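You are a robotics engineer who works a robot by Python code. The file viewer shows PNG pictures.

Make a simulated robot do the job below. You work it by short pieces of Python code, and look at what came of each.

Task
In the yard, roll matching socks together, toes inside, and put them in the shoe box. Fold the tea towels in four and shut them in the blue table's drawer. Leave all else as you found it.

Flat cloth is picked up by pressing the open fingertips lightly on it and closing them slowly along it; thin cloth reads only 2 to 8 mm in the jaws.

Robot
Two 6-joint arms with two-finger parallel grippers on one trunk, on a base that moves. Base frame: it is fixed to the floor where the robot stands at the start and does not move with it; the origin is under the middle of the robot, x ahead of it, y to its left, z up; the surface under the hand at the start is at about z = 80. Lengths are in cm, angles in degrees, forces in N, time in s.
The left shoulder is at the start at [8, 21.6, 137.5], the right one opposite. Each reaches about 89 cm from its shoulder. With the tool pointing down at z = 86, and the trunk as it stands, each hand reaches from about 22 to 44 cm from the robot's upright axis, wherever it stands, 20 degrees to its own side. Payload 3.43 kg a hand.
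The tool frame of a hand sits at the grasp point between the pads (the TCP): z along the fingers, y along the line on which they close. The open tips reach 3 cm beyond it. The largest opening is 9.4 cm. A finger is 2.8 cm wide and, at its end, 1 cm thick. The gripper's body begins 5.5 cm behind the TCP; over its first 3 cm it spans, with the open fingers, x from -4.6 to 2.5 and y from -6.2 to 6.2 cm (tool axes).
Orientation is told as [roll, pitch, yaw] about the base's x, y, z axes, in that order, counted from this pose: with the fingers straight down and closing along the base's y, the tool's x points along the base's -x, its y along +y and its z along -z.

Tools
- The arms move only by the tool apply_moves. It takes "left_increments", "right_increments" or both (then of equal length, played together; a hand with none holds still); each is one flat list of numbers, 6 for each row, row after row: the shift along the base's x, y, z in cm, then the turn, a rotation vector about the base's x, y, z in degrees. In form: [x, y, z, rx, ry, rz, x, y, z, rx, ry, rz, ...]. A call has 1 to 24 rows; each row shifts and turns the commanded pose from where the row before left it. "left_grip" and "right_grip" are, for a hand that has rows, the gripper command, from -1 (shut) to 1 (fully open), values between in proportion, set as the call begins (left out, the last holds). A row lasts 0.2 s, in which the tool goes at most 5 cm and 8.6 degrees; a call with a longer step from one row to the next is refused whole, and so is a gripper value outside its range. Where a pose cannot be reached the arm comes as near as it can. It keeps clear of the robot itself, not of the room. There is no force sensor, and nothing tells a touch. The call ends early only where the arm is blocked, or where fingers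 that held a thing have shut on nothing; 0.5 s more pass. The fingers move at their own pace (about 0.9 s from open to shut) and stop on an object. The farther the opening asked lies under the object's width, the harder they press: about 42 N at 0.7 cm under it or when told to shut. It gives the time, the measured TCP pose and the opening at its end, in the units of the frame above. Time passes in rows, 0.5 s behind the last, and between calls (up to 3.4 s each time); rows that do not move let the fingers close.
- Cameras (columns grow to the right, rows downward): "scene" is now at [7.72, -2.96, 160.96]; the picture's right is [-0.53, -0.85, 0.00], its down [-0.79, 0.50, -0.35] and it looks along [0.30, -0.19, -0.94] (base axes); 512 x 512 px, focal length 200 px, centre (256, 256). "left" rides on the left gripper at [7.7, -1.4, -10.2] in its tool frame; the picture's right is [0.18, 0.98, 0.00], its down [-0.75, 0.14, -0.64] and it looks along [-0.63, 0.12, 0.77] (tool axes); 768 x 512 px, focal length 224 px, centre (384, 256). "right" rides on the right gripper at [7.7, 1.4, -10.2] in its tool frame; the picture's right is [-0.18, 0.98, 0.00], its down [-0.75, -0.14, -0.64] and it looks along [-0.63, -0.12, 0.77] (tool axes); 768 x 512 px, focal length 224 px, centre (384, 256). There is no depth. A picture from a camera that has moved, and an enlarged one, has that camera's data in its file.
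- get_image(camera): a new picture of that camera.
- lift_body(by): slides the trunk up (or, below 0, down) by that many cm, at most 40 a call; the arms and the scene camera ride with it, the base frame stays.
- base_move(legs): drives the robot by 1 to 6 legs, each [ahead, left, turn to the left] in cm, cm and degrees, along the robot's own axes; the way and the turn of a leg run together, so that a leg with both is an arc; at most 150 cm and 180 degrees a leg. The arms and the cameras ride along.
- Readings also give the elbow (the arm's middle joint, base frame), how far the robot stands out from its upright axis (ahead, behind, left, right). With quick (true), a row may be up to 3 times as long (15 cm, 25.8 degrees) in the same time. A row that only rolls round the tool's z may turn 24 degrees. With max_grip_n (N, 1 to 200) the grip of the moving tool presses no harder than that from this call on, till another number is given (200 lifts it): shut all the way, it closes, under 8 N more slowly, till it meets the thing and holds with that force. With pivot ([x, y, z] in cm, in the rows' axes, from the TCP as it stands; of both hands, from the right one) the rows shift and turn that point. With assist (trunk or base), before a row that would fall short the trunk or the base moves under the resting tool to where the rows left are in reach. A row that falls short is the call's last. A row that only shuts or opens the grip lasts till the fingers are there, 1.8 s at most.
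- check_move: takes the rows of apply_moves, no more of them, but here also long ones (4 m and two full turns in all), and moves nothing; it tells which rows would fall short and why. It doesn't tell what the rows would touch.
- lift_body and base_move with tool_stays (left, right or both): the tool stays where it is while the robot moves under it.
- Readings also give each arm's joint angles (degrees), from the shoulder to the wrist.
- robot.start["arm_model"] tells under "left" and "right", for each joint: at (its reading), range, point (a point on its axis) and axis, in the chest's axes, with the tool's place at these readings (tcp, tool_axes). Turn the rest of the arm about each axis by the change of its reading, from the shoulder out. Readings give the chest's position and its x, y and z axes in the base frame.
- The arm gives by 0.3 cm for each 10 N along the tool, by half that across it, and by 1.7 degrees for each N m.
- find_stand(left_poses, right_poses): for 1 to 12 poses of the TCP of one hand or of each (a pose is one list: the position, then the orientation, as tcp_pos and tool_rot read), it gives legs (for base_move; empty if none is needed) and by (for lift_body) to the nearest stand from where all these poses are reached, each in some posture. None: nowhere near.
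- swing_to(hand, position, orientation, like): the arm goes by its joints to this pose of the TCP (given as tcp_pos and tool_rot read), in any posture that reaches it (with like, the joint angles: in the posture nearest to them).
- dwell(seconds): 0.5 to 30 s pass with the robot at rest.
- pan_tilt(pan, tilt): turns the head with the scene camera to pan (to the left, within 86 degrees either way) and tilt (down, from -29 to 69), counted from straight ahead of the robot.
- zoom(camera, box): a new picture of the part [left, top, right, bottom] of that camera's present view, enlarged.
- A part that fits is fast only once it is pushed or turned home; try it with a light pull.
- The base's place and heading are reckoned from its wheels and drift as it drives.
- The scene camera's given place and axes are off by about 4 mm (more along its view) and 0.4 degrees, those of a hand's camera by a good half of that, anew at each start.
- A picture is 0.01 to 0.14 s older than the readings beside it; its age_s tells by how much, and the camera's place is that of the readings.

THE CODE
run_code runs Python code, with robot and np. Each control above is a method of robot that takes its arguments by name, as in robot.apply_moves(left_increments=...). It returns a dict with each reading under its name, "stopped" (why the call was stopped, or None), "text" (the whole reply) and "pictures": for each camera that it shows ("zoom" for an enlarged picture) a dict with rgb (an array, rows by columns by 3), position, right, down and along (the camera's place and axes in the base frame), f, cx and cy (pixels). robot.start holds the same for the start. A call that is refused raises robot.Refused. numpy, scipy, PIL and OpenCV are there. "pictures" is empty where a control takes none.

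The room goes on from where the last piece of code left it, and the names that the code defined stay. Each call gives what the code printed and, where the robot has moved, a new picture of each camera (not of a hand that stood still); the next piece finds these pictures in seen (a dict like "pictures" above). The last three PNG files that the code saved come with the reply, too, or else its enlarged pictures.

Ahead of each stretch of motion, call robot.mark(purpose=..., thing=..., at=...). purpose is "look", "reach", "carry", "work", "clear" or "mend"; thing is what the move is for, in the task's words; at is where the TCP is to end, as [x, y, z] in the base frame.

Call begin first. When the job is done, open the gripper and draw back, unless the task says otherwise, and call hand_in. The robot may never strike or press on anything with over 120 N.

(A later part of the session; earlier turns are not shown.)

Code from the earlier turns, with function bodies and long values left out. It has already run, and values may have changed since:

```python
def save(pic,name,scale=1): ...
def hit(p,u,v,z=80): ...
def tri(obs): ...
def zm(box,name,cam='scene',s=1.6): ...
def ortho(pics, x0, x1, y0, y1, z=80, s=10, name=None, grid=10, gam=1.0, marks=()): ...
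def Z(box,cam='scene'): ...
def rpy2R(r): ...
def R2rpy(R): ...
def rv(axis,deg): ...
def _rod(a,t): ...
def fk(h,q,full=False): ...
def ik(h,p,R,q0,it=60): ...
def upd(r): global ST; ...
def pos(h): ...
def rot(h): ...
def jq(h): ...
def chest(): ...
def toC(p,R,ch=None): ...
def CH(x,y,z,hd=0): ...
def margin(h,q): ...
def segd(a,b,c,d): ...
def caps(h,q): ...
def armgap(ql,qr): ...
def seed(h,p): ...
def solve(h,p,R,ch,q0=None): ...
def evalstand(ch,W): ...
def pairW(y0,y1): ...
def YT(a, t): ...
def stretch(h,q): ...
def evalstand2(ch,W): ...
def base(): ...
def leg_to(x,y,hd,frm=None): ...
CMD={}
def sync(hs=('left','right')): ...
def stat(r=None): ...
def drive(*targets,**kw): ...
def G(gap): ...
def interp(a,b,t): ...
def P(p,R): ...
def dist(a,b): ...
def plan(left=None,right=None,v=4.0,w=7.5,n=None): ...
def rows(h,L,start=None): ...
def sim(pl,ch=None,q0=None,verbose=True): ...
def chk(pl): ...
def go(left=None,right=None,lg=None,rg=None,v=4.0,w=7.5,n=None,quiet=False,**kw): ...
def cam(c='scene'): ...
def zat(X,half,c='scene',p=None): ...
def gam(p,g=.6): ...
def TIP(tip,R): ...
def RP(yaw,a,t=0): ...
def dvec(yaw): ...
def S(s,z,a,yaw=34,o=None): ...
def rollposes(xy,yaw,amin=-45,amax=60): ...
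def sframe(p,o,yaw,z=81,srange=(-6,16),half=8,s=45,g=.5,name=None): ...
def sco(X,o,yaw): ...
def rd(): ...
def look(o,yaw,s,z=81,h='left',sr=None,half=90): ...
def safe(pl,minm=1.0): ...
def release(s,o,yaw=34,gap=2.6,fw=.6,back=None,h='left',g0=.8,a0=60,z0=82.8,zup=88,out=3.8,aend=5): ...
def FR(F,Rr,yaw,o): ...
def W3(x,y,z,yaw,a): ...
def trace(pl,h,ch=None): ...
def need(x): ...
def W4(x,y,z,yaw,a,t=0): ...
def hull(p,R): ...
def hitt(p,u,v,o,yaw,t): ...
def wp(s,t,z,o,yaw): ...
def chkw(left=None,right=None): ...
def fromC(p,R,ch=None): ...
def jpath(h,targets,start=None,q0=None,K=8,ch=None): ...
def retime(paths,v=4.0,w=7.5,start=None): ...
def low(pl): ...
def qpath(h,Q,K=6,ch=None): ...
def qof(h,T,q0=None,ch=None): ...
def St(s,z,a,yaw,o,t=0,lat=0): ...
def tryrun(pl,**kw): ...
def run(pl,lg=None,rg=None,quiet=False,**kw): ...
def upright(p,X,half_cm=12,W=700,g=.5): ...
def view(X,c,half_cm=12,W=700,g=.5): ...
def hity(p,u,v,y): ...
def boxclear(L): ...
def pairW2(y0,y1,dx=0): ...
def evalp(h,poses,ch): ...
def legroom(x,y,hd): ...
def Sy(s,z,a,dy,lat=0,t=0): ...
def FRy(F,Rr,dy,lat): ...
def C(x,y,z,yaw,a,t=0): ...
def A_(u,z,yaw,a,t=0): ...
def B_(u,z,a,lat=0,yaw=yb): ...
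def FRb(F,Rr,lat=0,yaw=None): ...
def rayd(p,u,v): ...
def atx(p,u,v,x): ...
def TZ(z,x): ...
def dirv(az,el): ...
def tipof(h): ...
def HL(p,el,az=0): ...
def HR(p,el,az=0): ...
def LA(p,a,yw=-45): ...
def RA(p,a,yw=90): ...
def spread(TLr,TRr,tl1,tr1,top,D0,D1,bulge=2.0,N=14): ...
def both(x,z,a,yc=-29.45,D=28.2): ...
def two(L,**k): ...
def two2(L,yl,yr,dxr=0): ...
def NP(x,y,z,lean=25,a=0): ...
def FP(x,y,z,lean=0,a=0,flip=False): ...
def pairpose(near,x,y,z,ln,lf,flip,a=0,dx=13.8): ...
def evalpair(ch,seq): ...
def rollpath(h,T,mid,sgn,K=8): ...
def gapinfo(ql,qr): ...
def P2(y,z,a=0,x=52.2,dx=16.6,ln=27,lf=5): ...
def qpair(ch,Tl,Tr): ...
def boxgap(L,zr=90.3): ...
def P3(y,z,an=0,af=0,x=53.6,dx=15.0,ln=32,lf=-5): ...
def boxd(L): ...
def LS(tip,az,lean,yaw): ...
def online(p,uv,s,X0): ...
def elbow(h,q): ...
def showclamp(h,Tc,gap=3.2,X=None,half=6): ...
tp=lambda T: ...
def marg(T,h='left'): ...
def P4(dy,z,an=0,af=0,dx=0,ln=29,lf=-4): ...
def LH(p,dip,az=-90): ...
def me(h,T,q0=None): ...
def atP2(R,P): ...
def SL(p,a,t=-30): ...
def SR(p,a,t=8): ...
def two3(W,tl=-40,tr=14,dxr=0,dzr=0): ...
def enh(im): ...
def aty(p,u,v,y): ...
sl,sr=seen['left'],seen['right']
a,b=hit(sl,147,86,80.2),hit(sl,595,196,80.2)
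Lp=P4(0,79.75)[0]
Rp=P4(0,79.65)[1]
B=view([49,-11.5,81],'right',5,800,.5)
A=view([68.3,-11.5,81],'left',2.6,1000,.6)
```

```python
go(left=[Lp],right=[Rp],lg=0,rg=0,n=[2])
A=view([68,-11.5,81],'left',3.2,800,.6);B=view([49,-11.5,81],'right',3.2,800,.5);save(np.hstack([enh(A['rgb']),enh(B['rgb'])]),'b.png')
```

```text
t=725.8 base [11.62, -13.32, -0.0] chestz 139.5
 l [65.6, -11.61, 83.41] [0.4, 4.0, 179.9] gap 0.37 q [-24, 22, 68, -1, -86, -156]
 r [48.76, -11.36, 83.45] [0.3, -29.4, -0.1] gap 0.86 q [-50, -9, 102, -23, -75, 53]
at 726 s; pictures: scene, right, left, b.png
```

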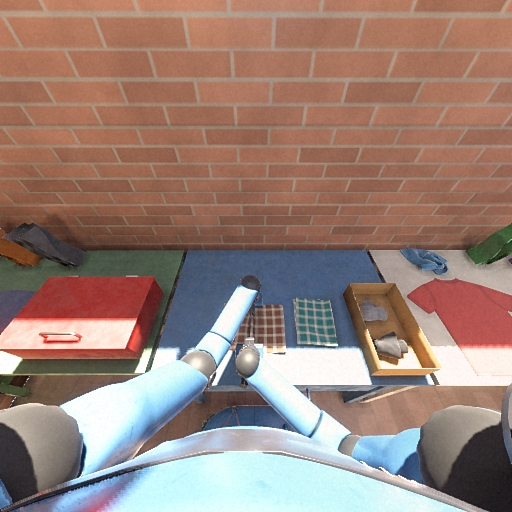

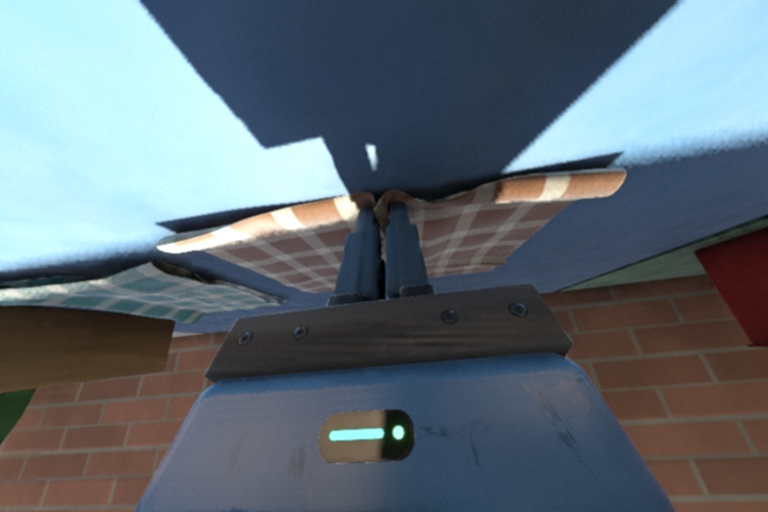

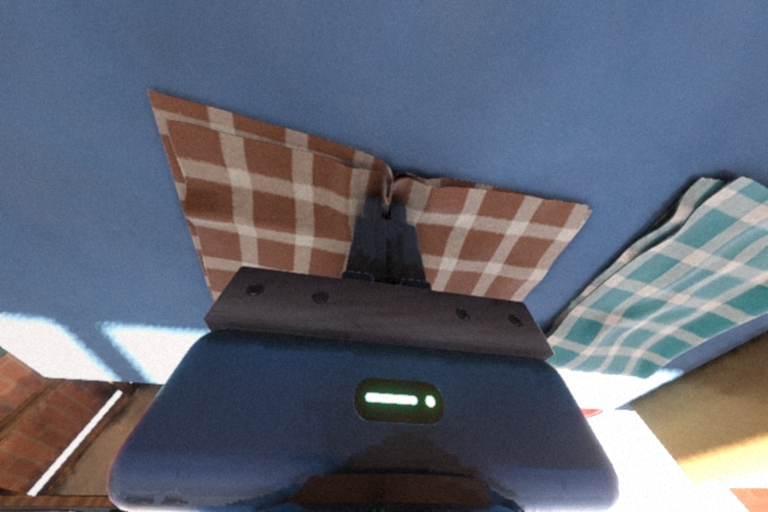

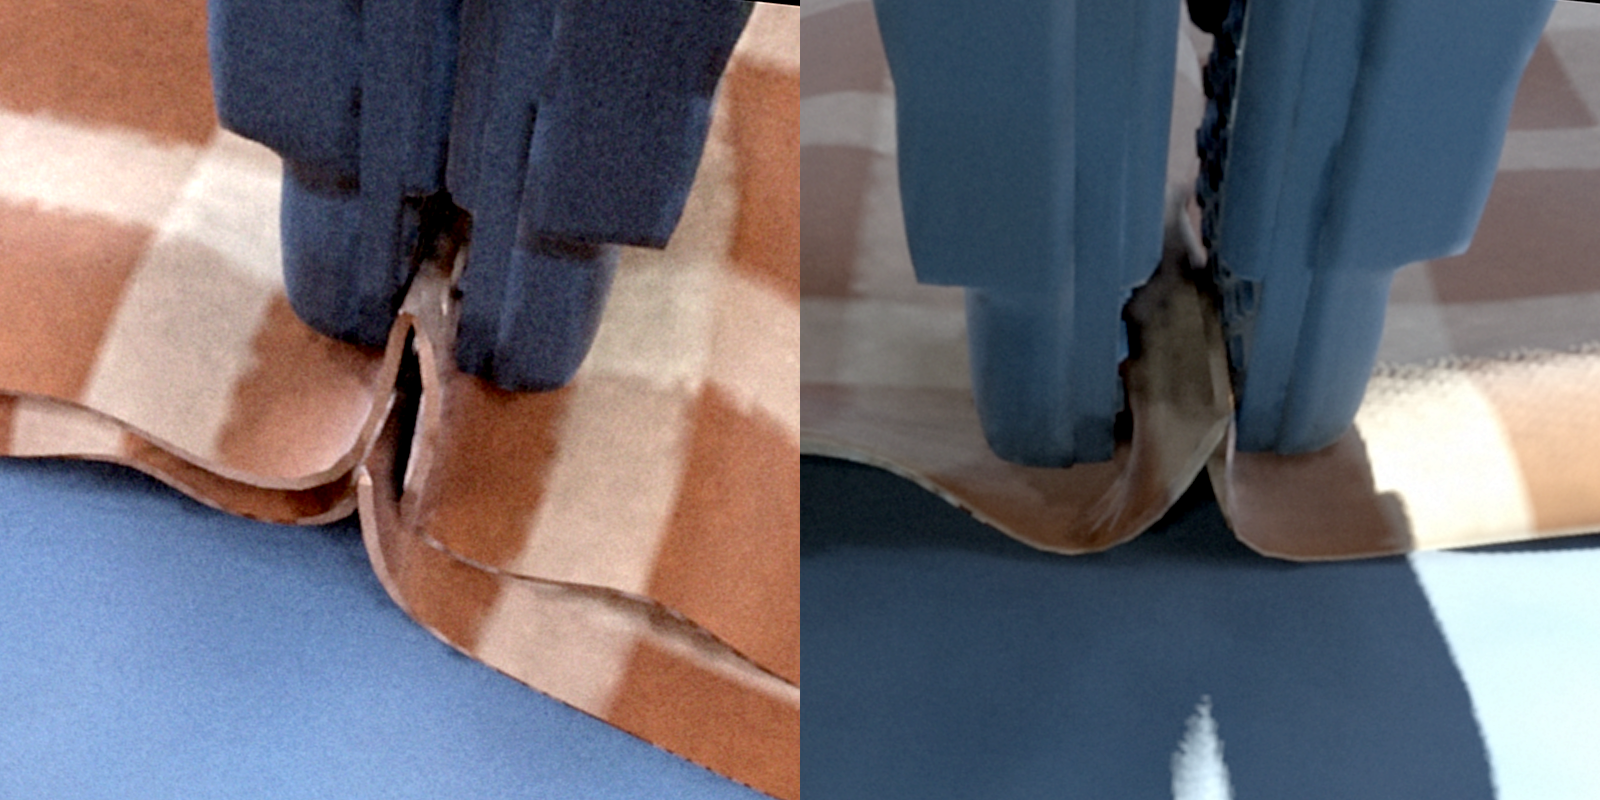

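```python
seq=[(0,85,7,-4),(.8,90,14,-7,0,31,-4),(1.8,94.8,20,-9,.5,33,-5),(-.7,93.8,17,-4,.3,32,-6),(-4.7,90.8,13,0,0,31,-7),(-8.2,87.6,12,4,0,30,-8),(-12.2,84.2,13,8,0,29,-9),(-15.2,81.7,14,11,0,28,-11)]
S_=[P4(*s) for s in seq]
pl=plan([s[0] for s in S_],[s[1] for s in S_],v=3,w=7);sim(pl);r=chk(pl)
robot.mark(purpose='work',thing='brown tea towel',at=[float(x) for x in S_[-1][0][0]])
go(left=[S_[0][0]],right=[S_[0][1]],v=2)
A=view([68,-11.5,83],'left',8,800,.6);B=view([49,-11.5,83],'right',8,800,.5);save(np.hstack([enh(A['rgb']),enh(B['rgb'])]),'b.png')
```

```text
sim rows 15 {'left': 'err 0.0 margin 7 step 13 q [ -43   44   31  -16  -75 -134]', 'right': 'err 0.0 margin 18 step 6 q [ -9 -25 117   9 -62  10]'} armgap 2.5
check: every row is in reach
t=726.9 base [11.49, -13.34, 0.1] chestz 139.5
 l [65.59, -11.27, 88.15] [4.1, 4.0, -179.8] gap 0.35 q [-22, 20, 79, 2, -94, -157]
 r [48.78, -11.7, 88.3] [7.7, -28.6, -3.6] gap 0.77 q [-47, -12, 113, -17, -77, 49]
at 727 s; pictures: scene, right, left, b.png
```

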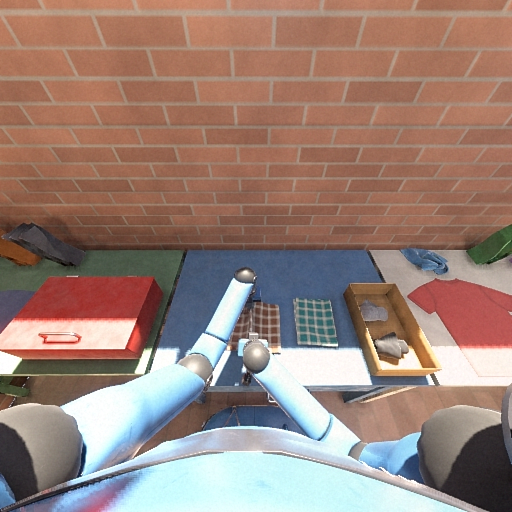

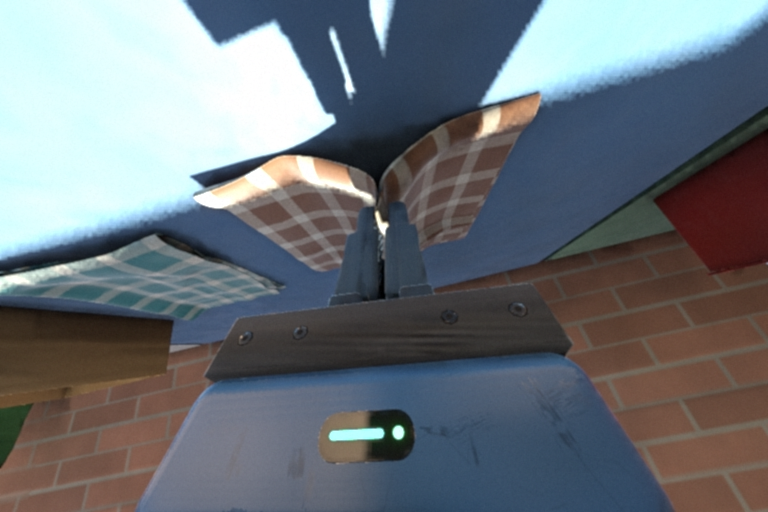

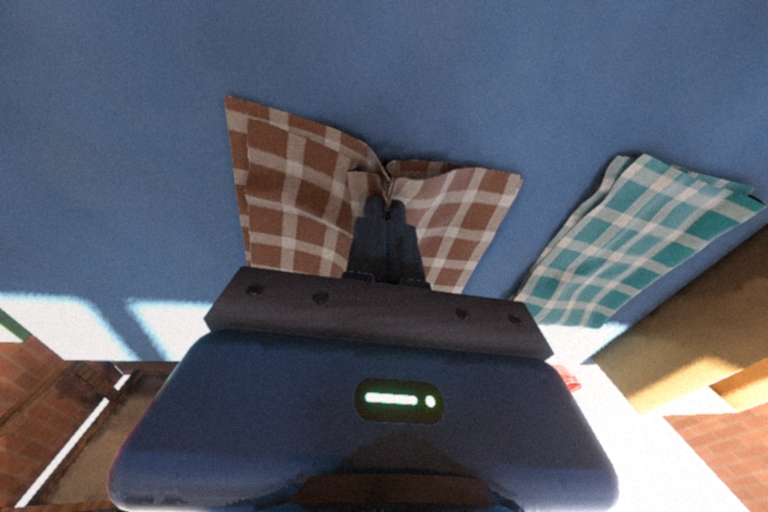

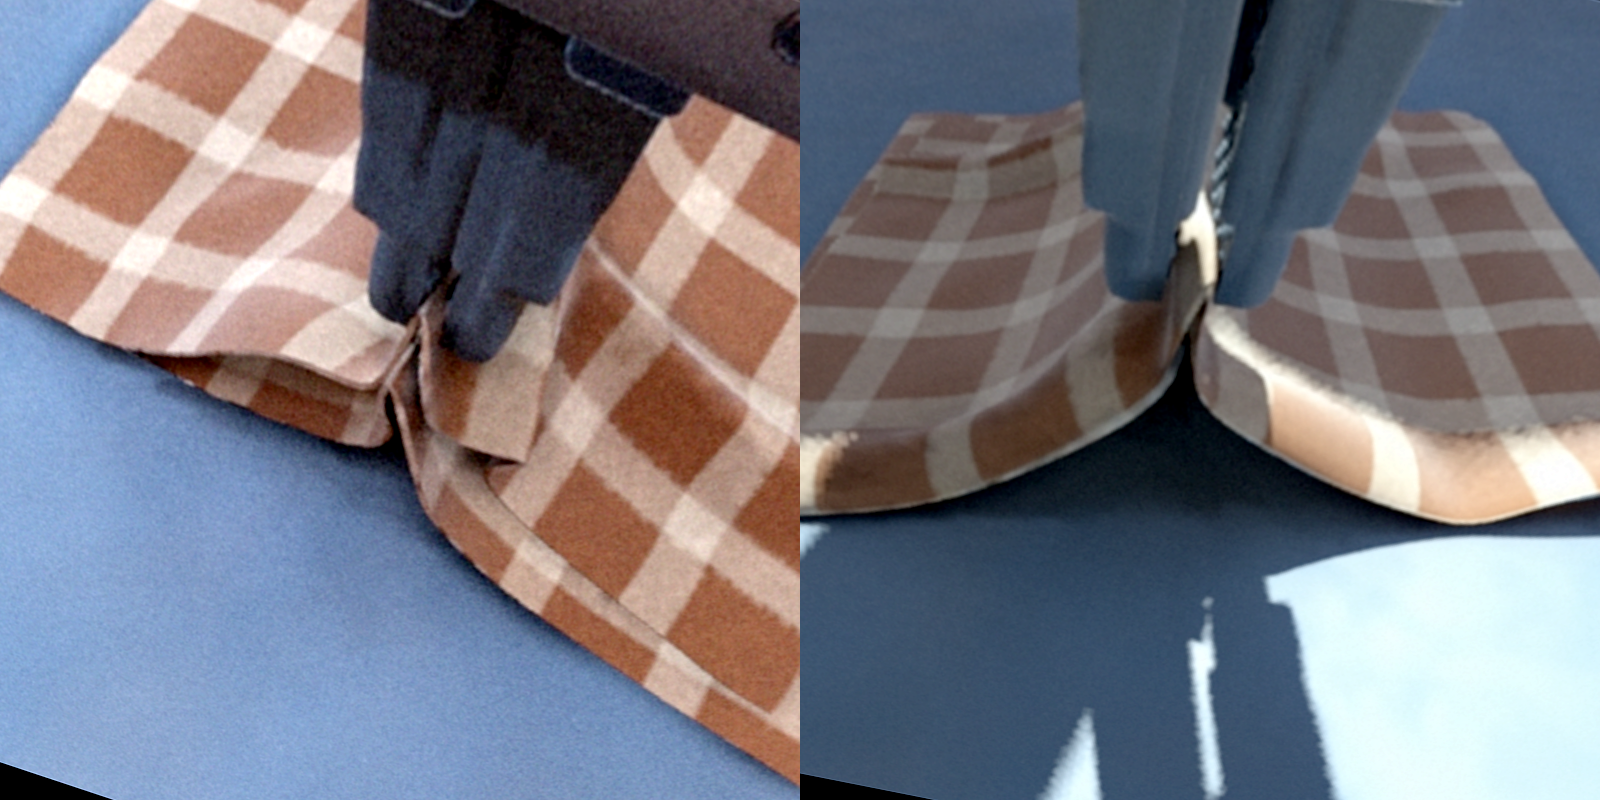

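```python
go(left=[s[0] for s in S_[1:3]],right=[s[1] for s in S_[1:3]],v=2.6)
A=view([67,-11,87],'left',11,800,.6);B=view([50,-11,87],'right',11,800,.5);save(np.hstack([enh(A['rgb']),enh(B['rgb'])]),'b.png')
```

```text
t=728.4 base [11.5, -13.34, 0.1] chestz 139.5
 l [66.0, -9.3, 97.93] [8.7, 4.7, -179.4] gap 0.35 q [-18, 22, 95, 7, -109, -159]
 r [49.13, -10.48, 98.0] [23.6, -30.8, -12.6] gap 0.77 q [-45, -13, 129, -11, -80, 49]
at 731 s; pictures: scene, right, left, b.png
```

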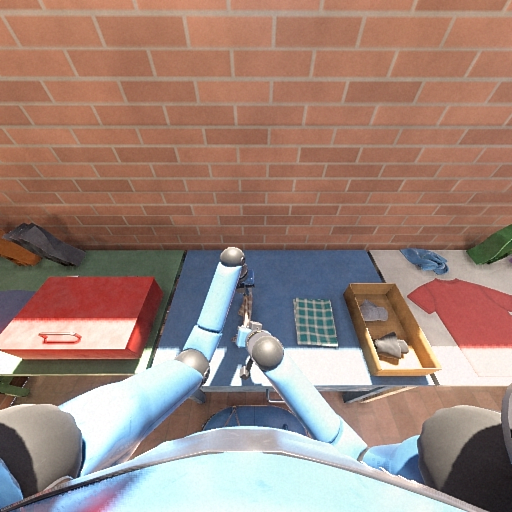

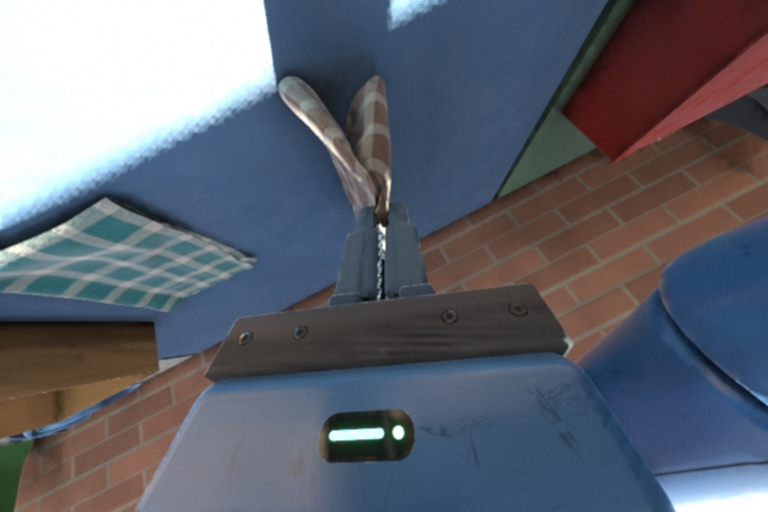

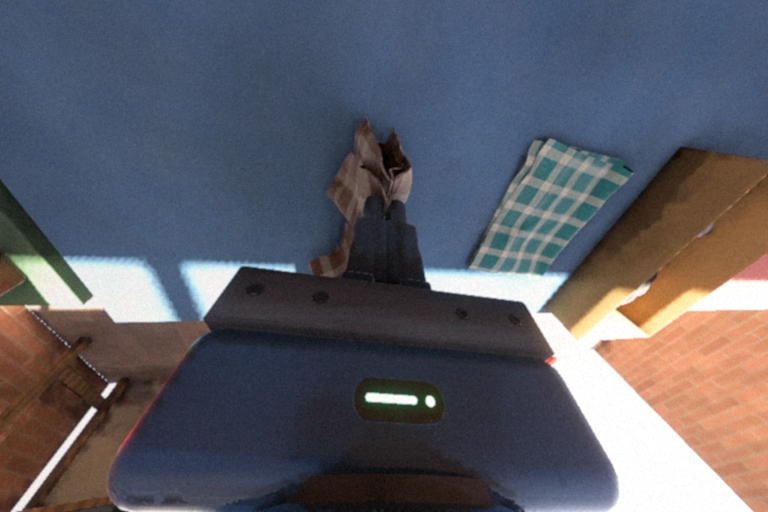

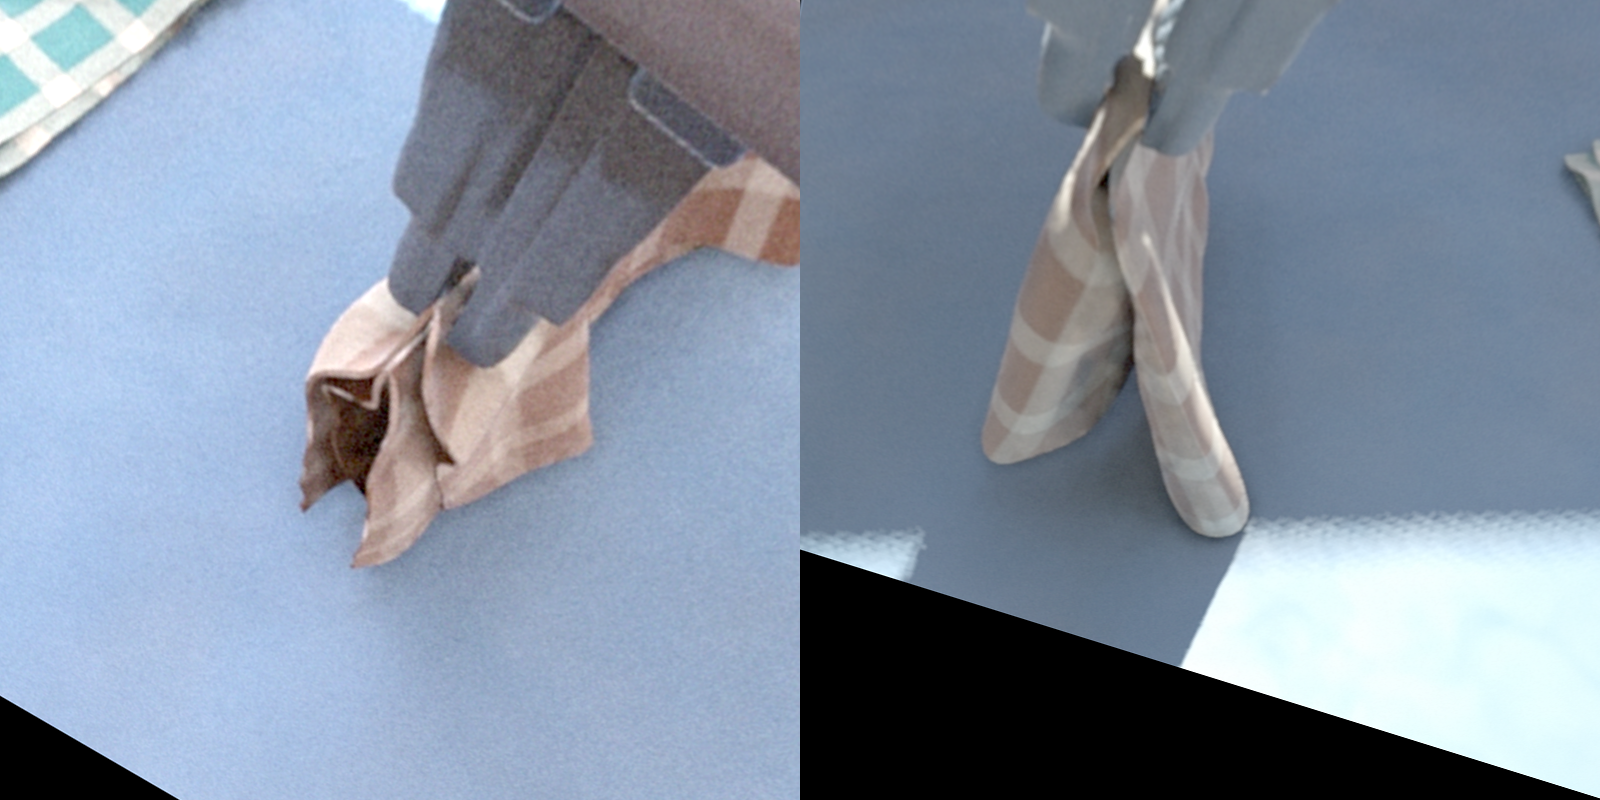

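```python
V=view([56,-11,84],'scene',14,900,.6);B=view([50,-11,84],'right',9,900,.55);save(np.hstack([enh(V['rgb']),enh(B['rgb'])]),'a.png')
A=view([62,-10,82],'left',14,900,.6);save(enh(A['rgb']),'b.png');print(tipof('left'),tipof('right'))
```

```text
[66.4        -9.7        94.92201804] [50.9        -9.55       95.56249465]
at 731 s; pictures: a.png, b.png
```

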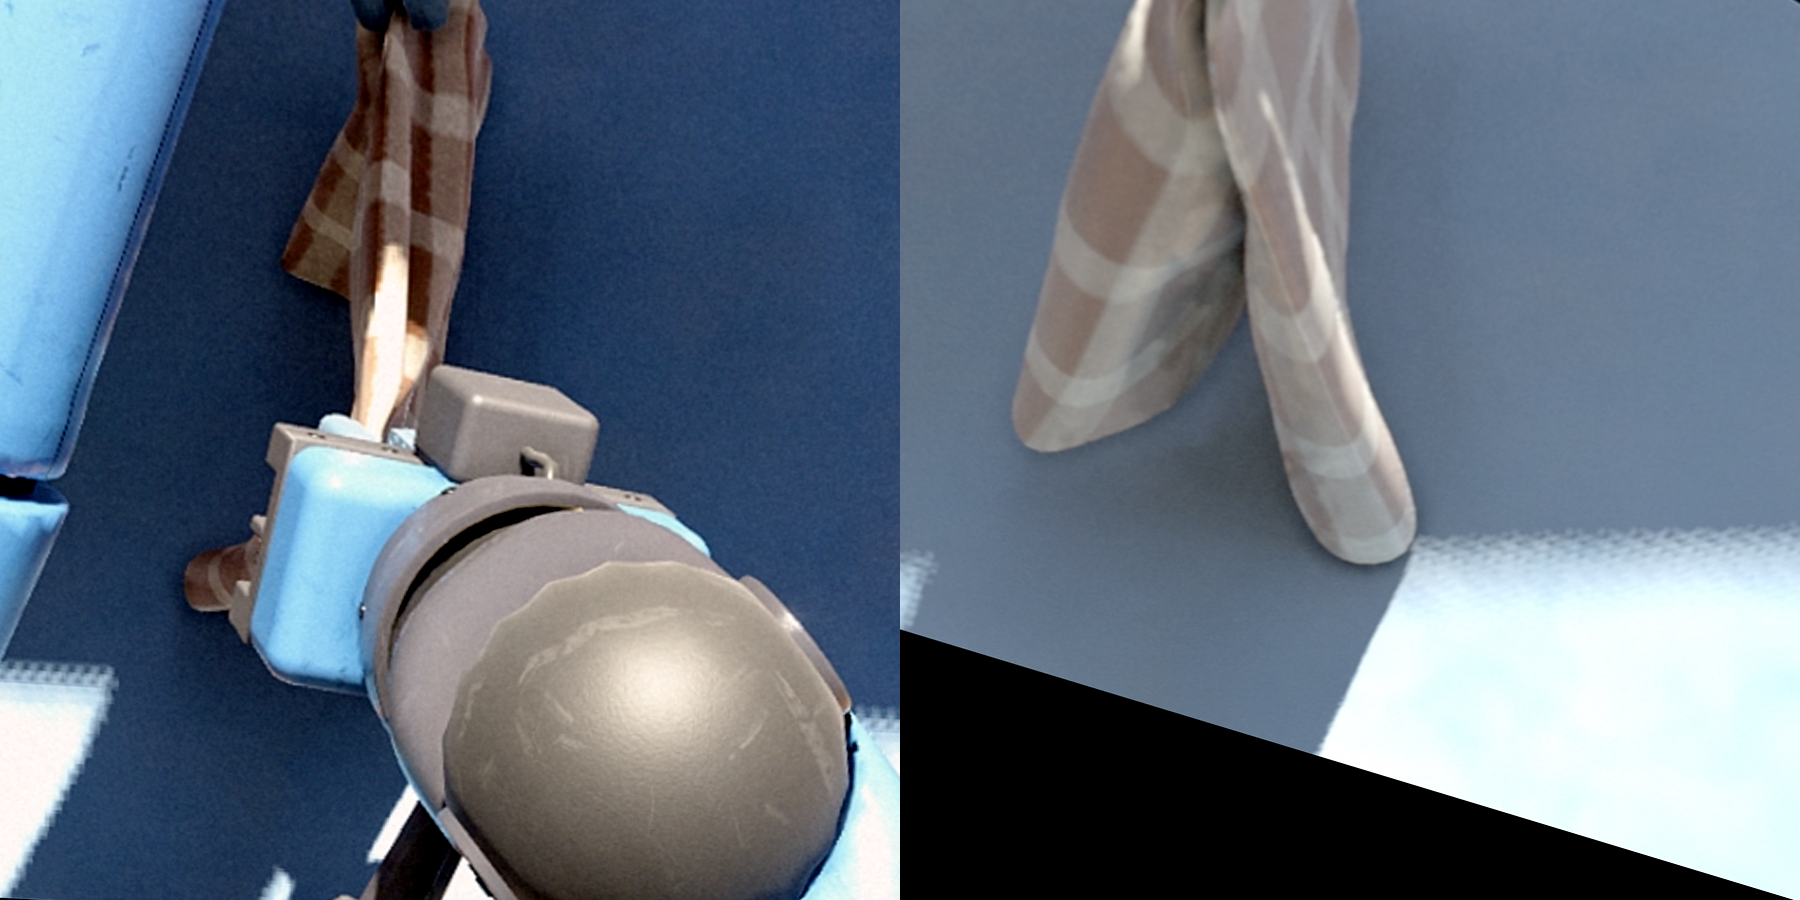

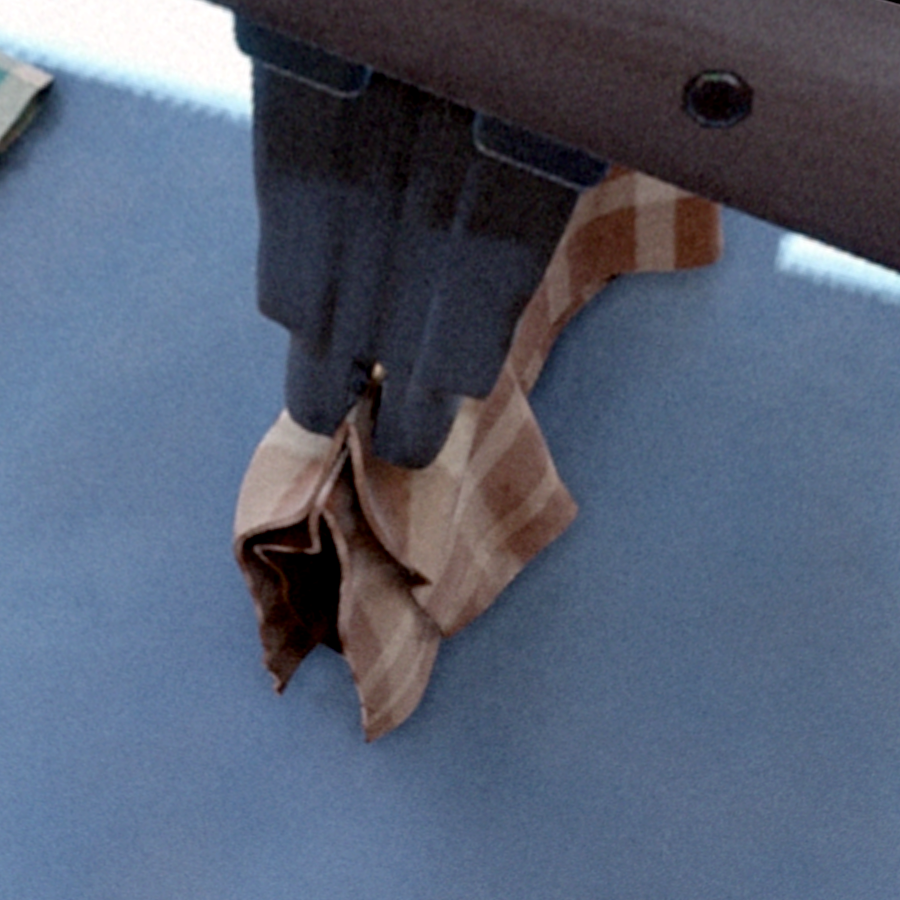

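```python
print('+y near',tri([(V,188,590),(B,125,440),(A,720,240)]))
print('+y bulge',tri([(V,283,265),(A,577,510)]))
for z in(81,82,83): print(z,'-y near',hit(B,470,555,z).round(1),'far corners',hit(A,280,692,z).round(1),hit(A,367,741,z).round(1),hit(A,441,636,z).round(1))
```

```text
+y near (array([51.62258919, -3.59440848, 82.21974304]), [0.51, 0.3, 0.23])
+y bulge (array([62.7854942 , -5.44247677, 82.53785218]), [0.29, 0.29])
81 -y near [ 49.3 -11.4  81. ] far corners [ 70.4 -12.3  81. ] [70.9 -9.4 81. ] [67.4 -8.4 81. ]
82 -y near [ 48.7 -11.4  82. ] far corners [ 70.5 -12.   82. ] [70.9 -9.3 82. ] [67.6 -8.3 82. ]
83 -y near [ 48.2 -11.3  83. ] far corners [ 70.6 -11.8  83. ] [71.  -9.2 83. ] [67.8 -8.2 83. ]
at 731 s; pictures: none, as the robot has not moved
```

```python
seq2=[(5.2,94.2,21,-9,.5,33,-5),(3,92.8,19,-7,.4,32,-5),(-2,92.0,16,-4,.3,32,-6),(-5.3,90.1,13,0,0,31,-7),(-8.6,87.4,12,4,0,30,-8),(-12.3,84.2,13,8,0,29,-9),(-15.2,81.7,14,11,0,28,-11)]
S_=[P4(*s) for s in seq2]
pl=plan([s[0] for s in S_],[s[1] for s in S_],v=2.8,w=7);sim(pl);r=chk(pl)
if 'every row' in r['text']:
    robot.mark(purpose='work',thing='brown tea towel',at=[float(x) for x in S_[-1][0][0]])
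    run(pl)
    V=view([58,-19,81],'scene',15,900,.6);save(V['rgb'],'a.png')
    A=view([67,-19,81],'left',10,800,.6);B=view([50,-19,81],'right',10,800,.5);save(np.hstack([enh(A['rgb']),enh(B['rgb'])]),'b.png')
```

```text
sim rows 13 {'left': 'err 0.0 margin 6 step 12 q [ -44   43   33  -16  -76 -134]', 'right': 'err 0.0 margin 19 step 6 q [ -9 -25 117   9 -62  10]'} armgap 1.6
check: every row is in reach
t=734.5 base [11.5, -13.34, 0.1] chestz 139.5
 l [65.17, -27.26, 84.96] [-11.0, 10.6, 178.0] gap 0.35 q [-44, 43, 34, -16, -77, -134]
 r [48.76, -27.25, 84.99] [15.7, -27.2, -7.5] gap 0.77 q [-9, -26, 117, 9, -62, 10]
at 735 s; pictures: scene, right, left, a.png, b.png
```

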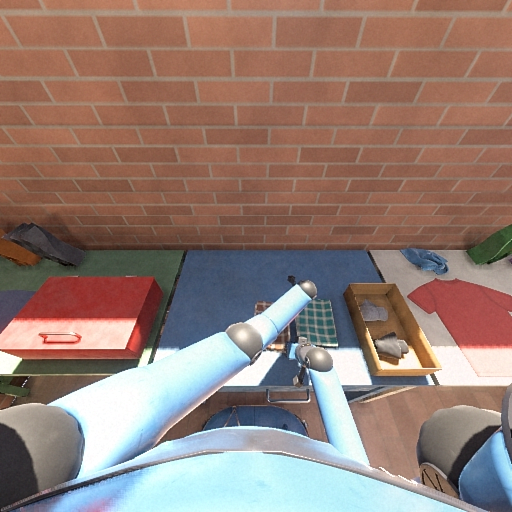

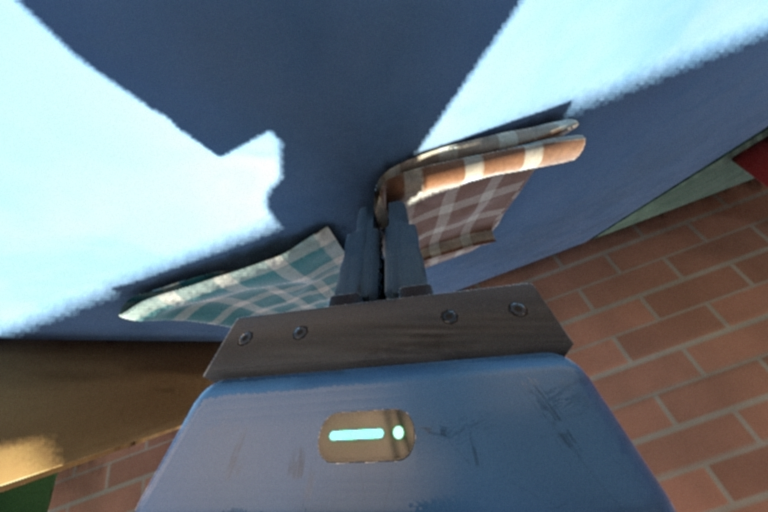

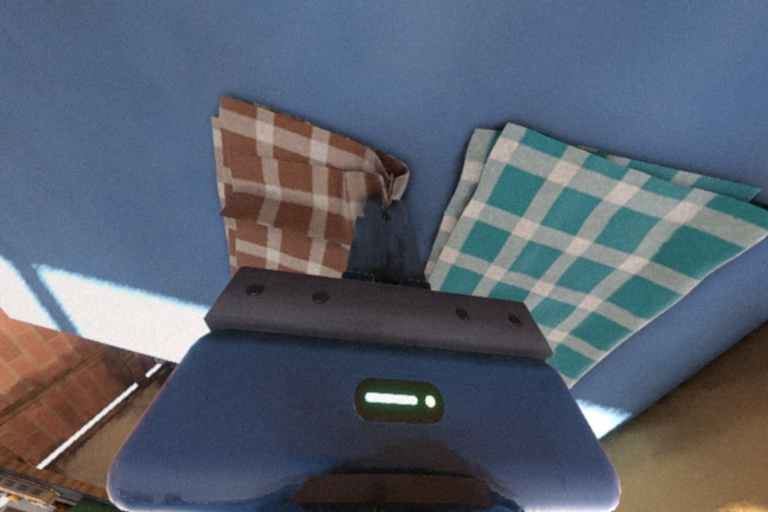

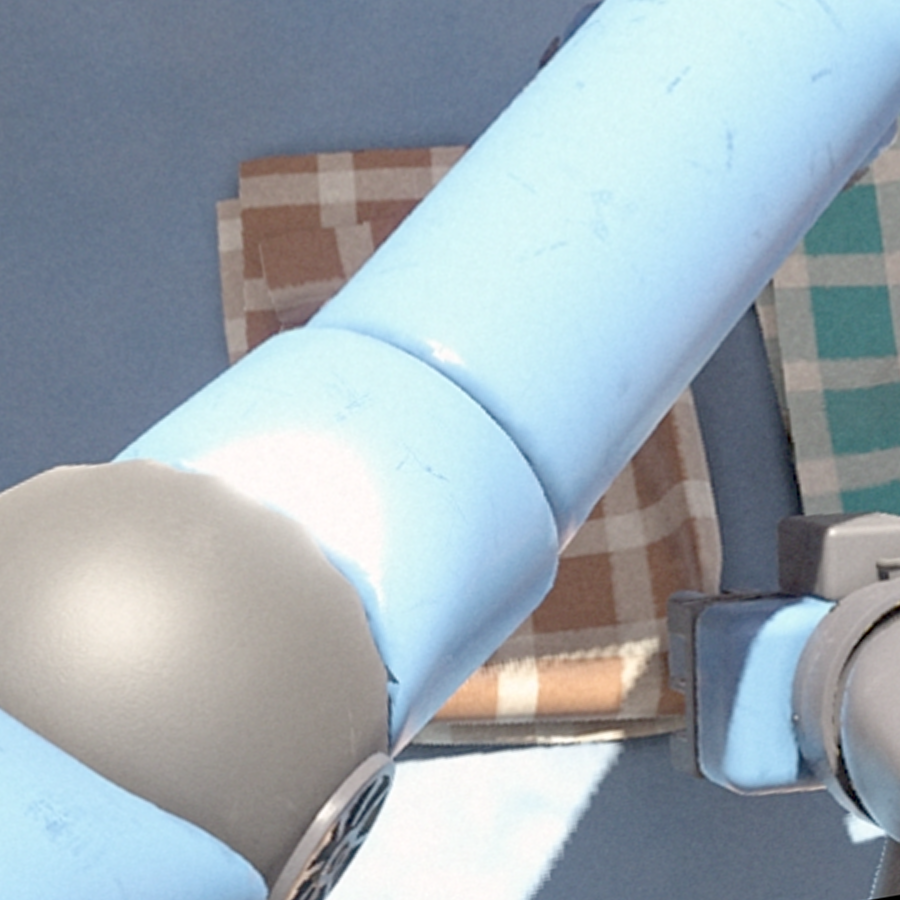

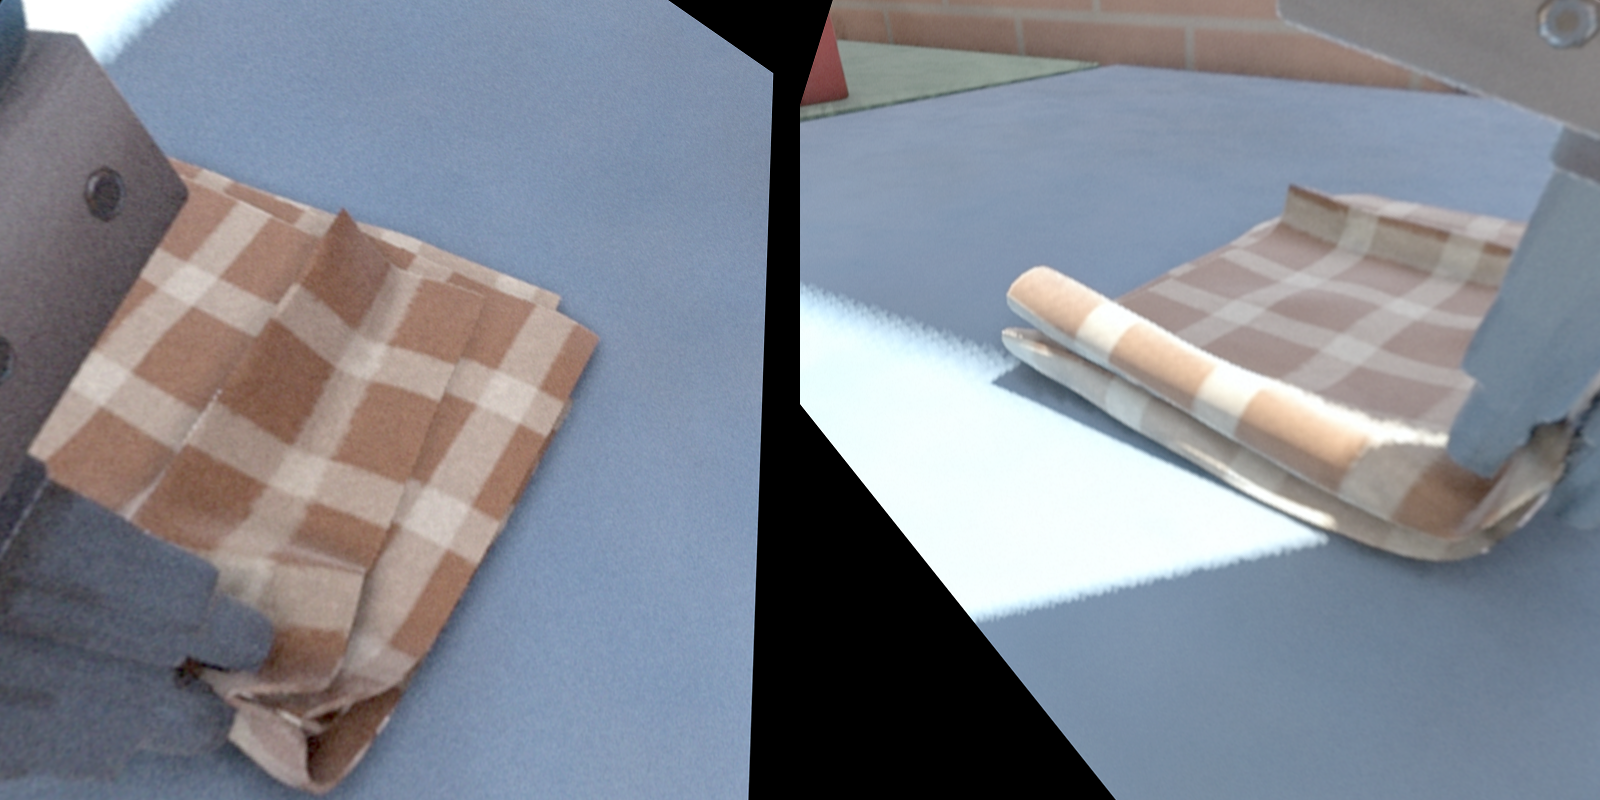

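```python
robot.mark(purpose='clear',thing='brown tea towel',at=[65.5,-28.5,89])
go(left=[CMD['left']],right=[CMD['right']],lg=1.6,rg=1.8,n=[2],quiet=True)
S_=[P4(-17.3,82.1,6,4,0,27,-10),P4(-17.5,86,3,0,0,27,-8)]
go(left=[s[0] for s in S_],right=[s[1] for s in S_],v=1.6)
A=view([63,-20,81],'left',11,900,.6);B=view([53,-20,81],'right',10,900,.5);save(np.hstack([enh(A['rgb']),enh(B['rgb'])]),'b.png')
```

```text
t=741.5 base [11.5, -13.34, 0.1] chestz 139.5
 l [65.31, -28.96, 89.22] [-0.1, 8.2, 179.9] gap 1.65 q [-41, 38, 53, -6, -84, -138]
 r [48.8, -29.09, 89.39] [3.2, -27.0, -1.3] gap 1.76 q [-13, -24, 126, -3, -74, 14]
at 741 s; pictures: scene, right, left, b.png
```

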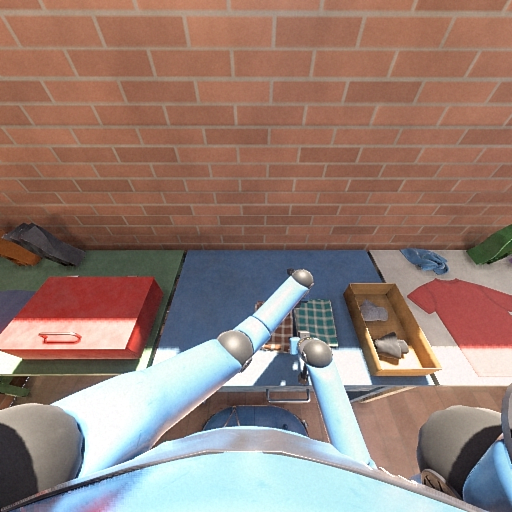

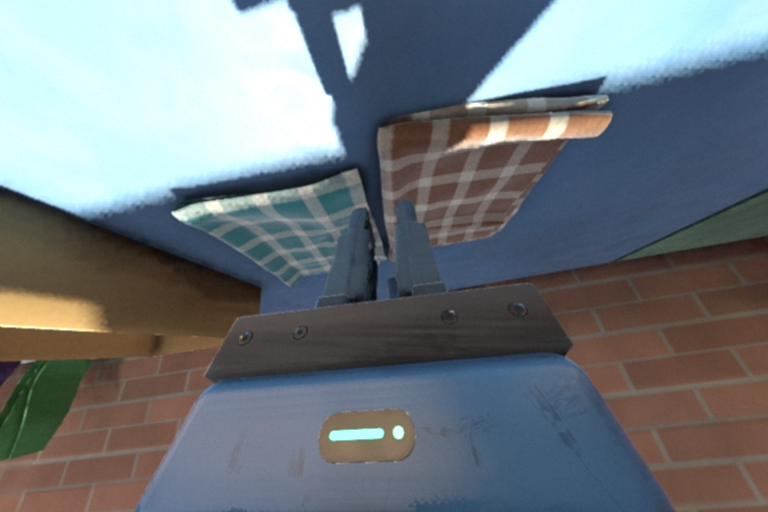

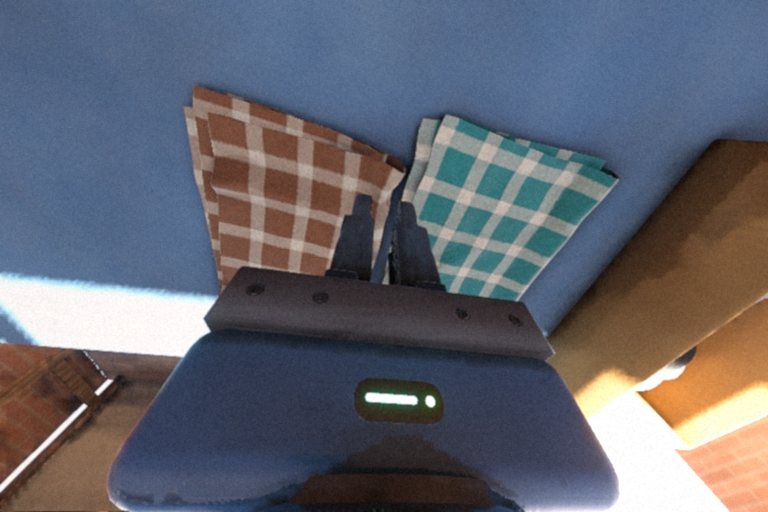

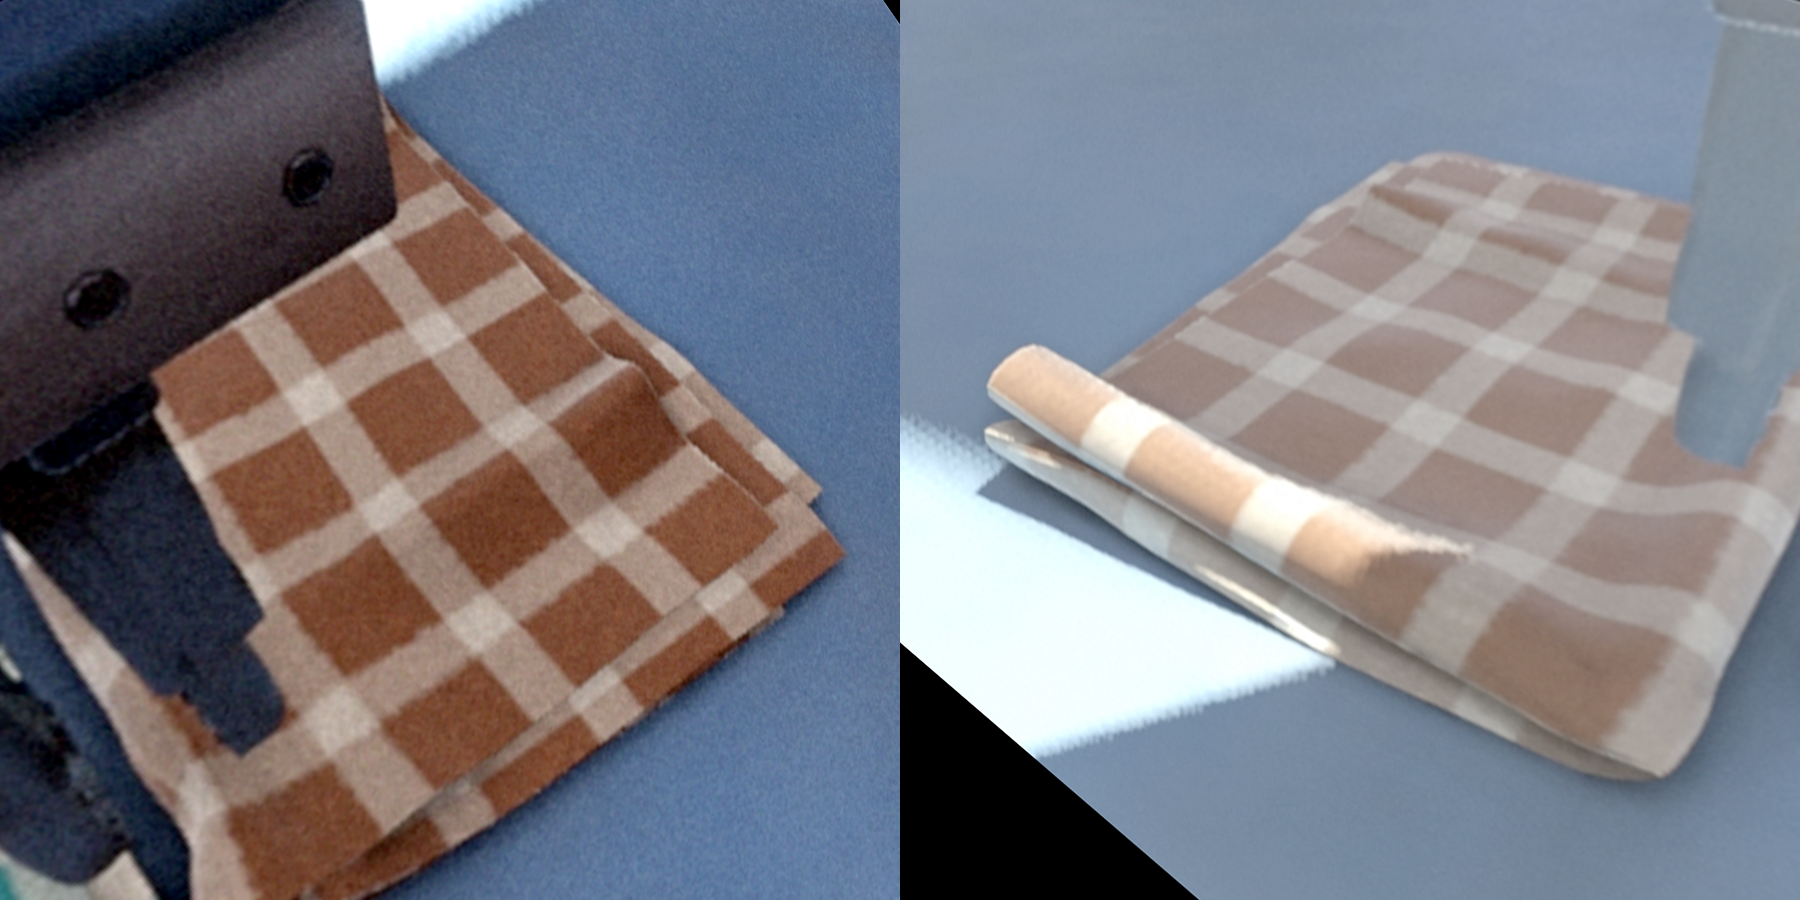

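```python
robot.mark(purpose='look',thing='red tea towel',at=[float(x) for x in pos('right')])
upd(robot.pan_tilt(pan=-50,tilt=42))
V=view([65,-160,82],'scene',55,1100,.75);save(V['rgb'],'a.png')
V2=view([80,-165,84],'scene',20,900,.7);save(V2['rgb'],'b.png')
```

```text
at 743 s; pictures: scene, a.png, b.png
```

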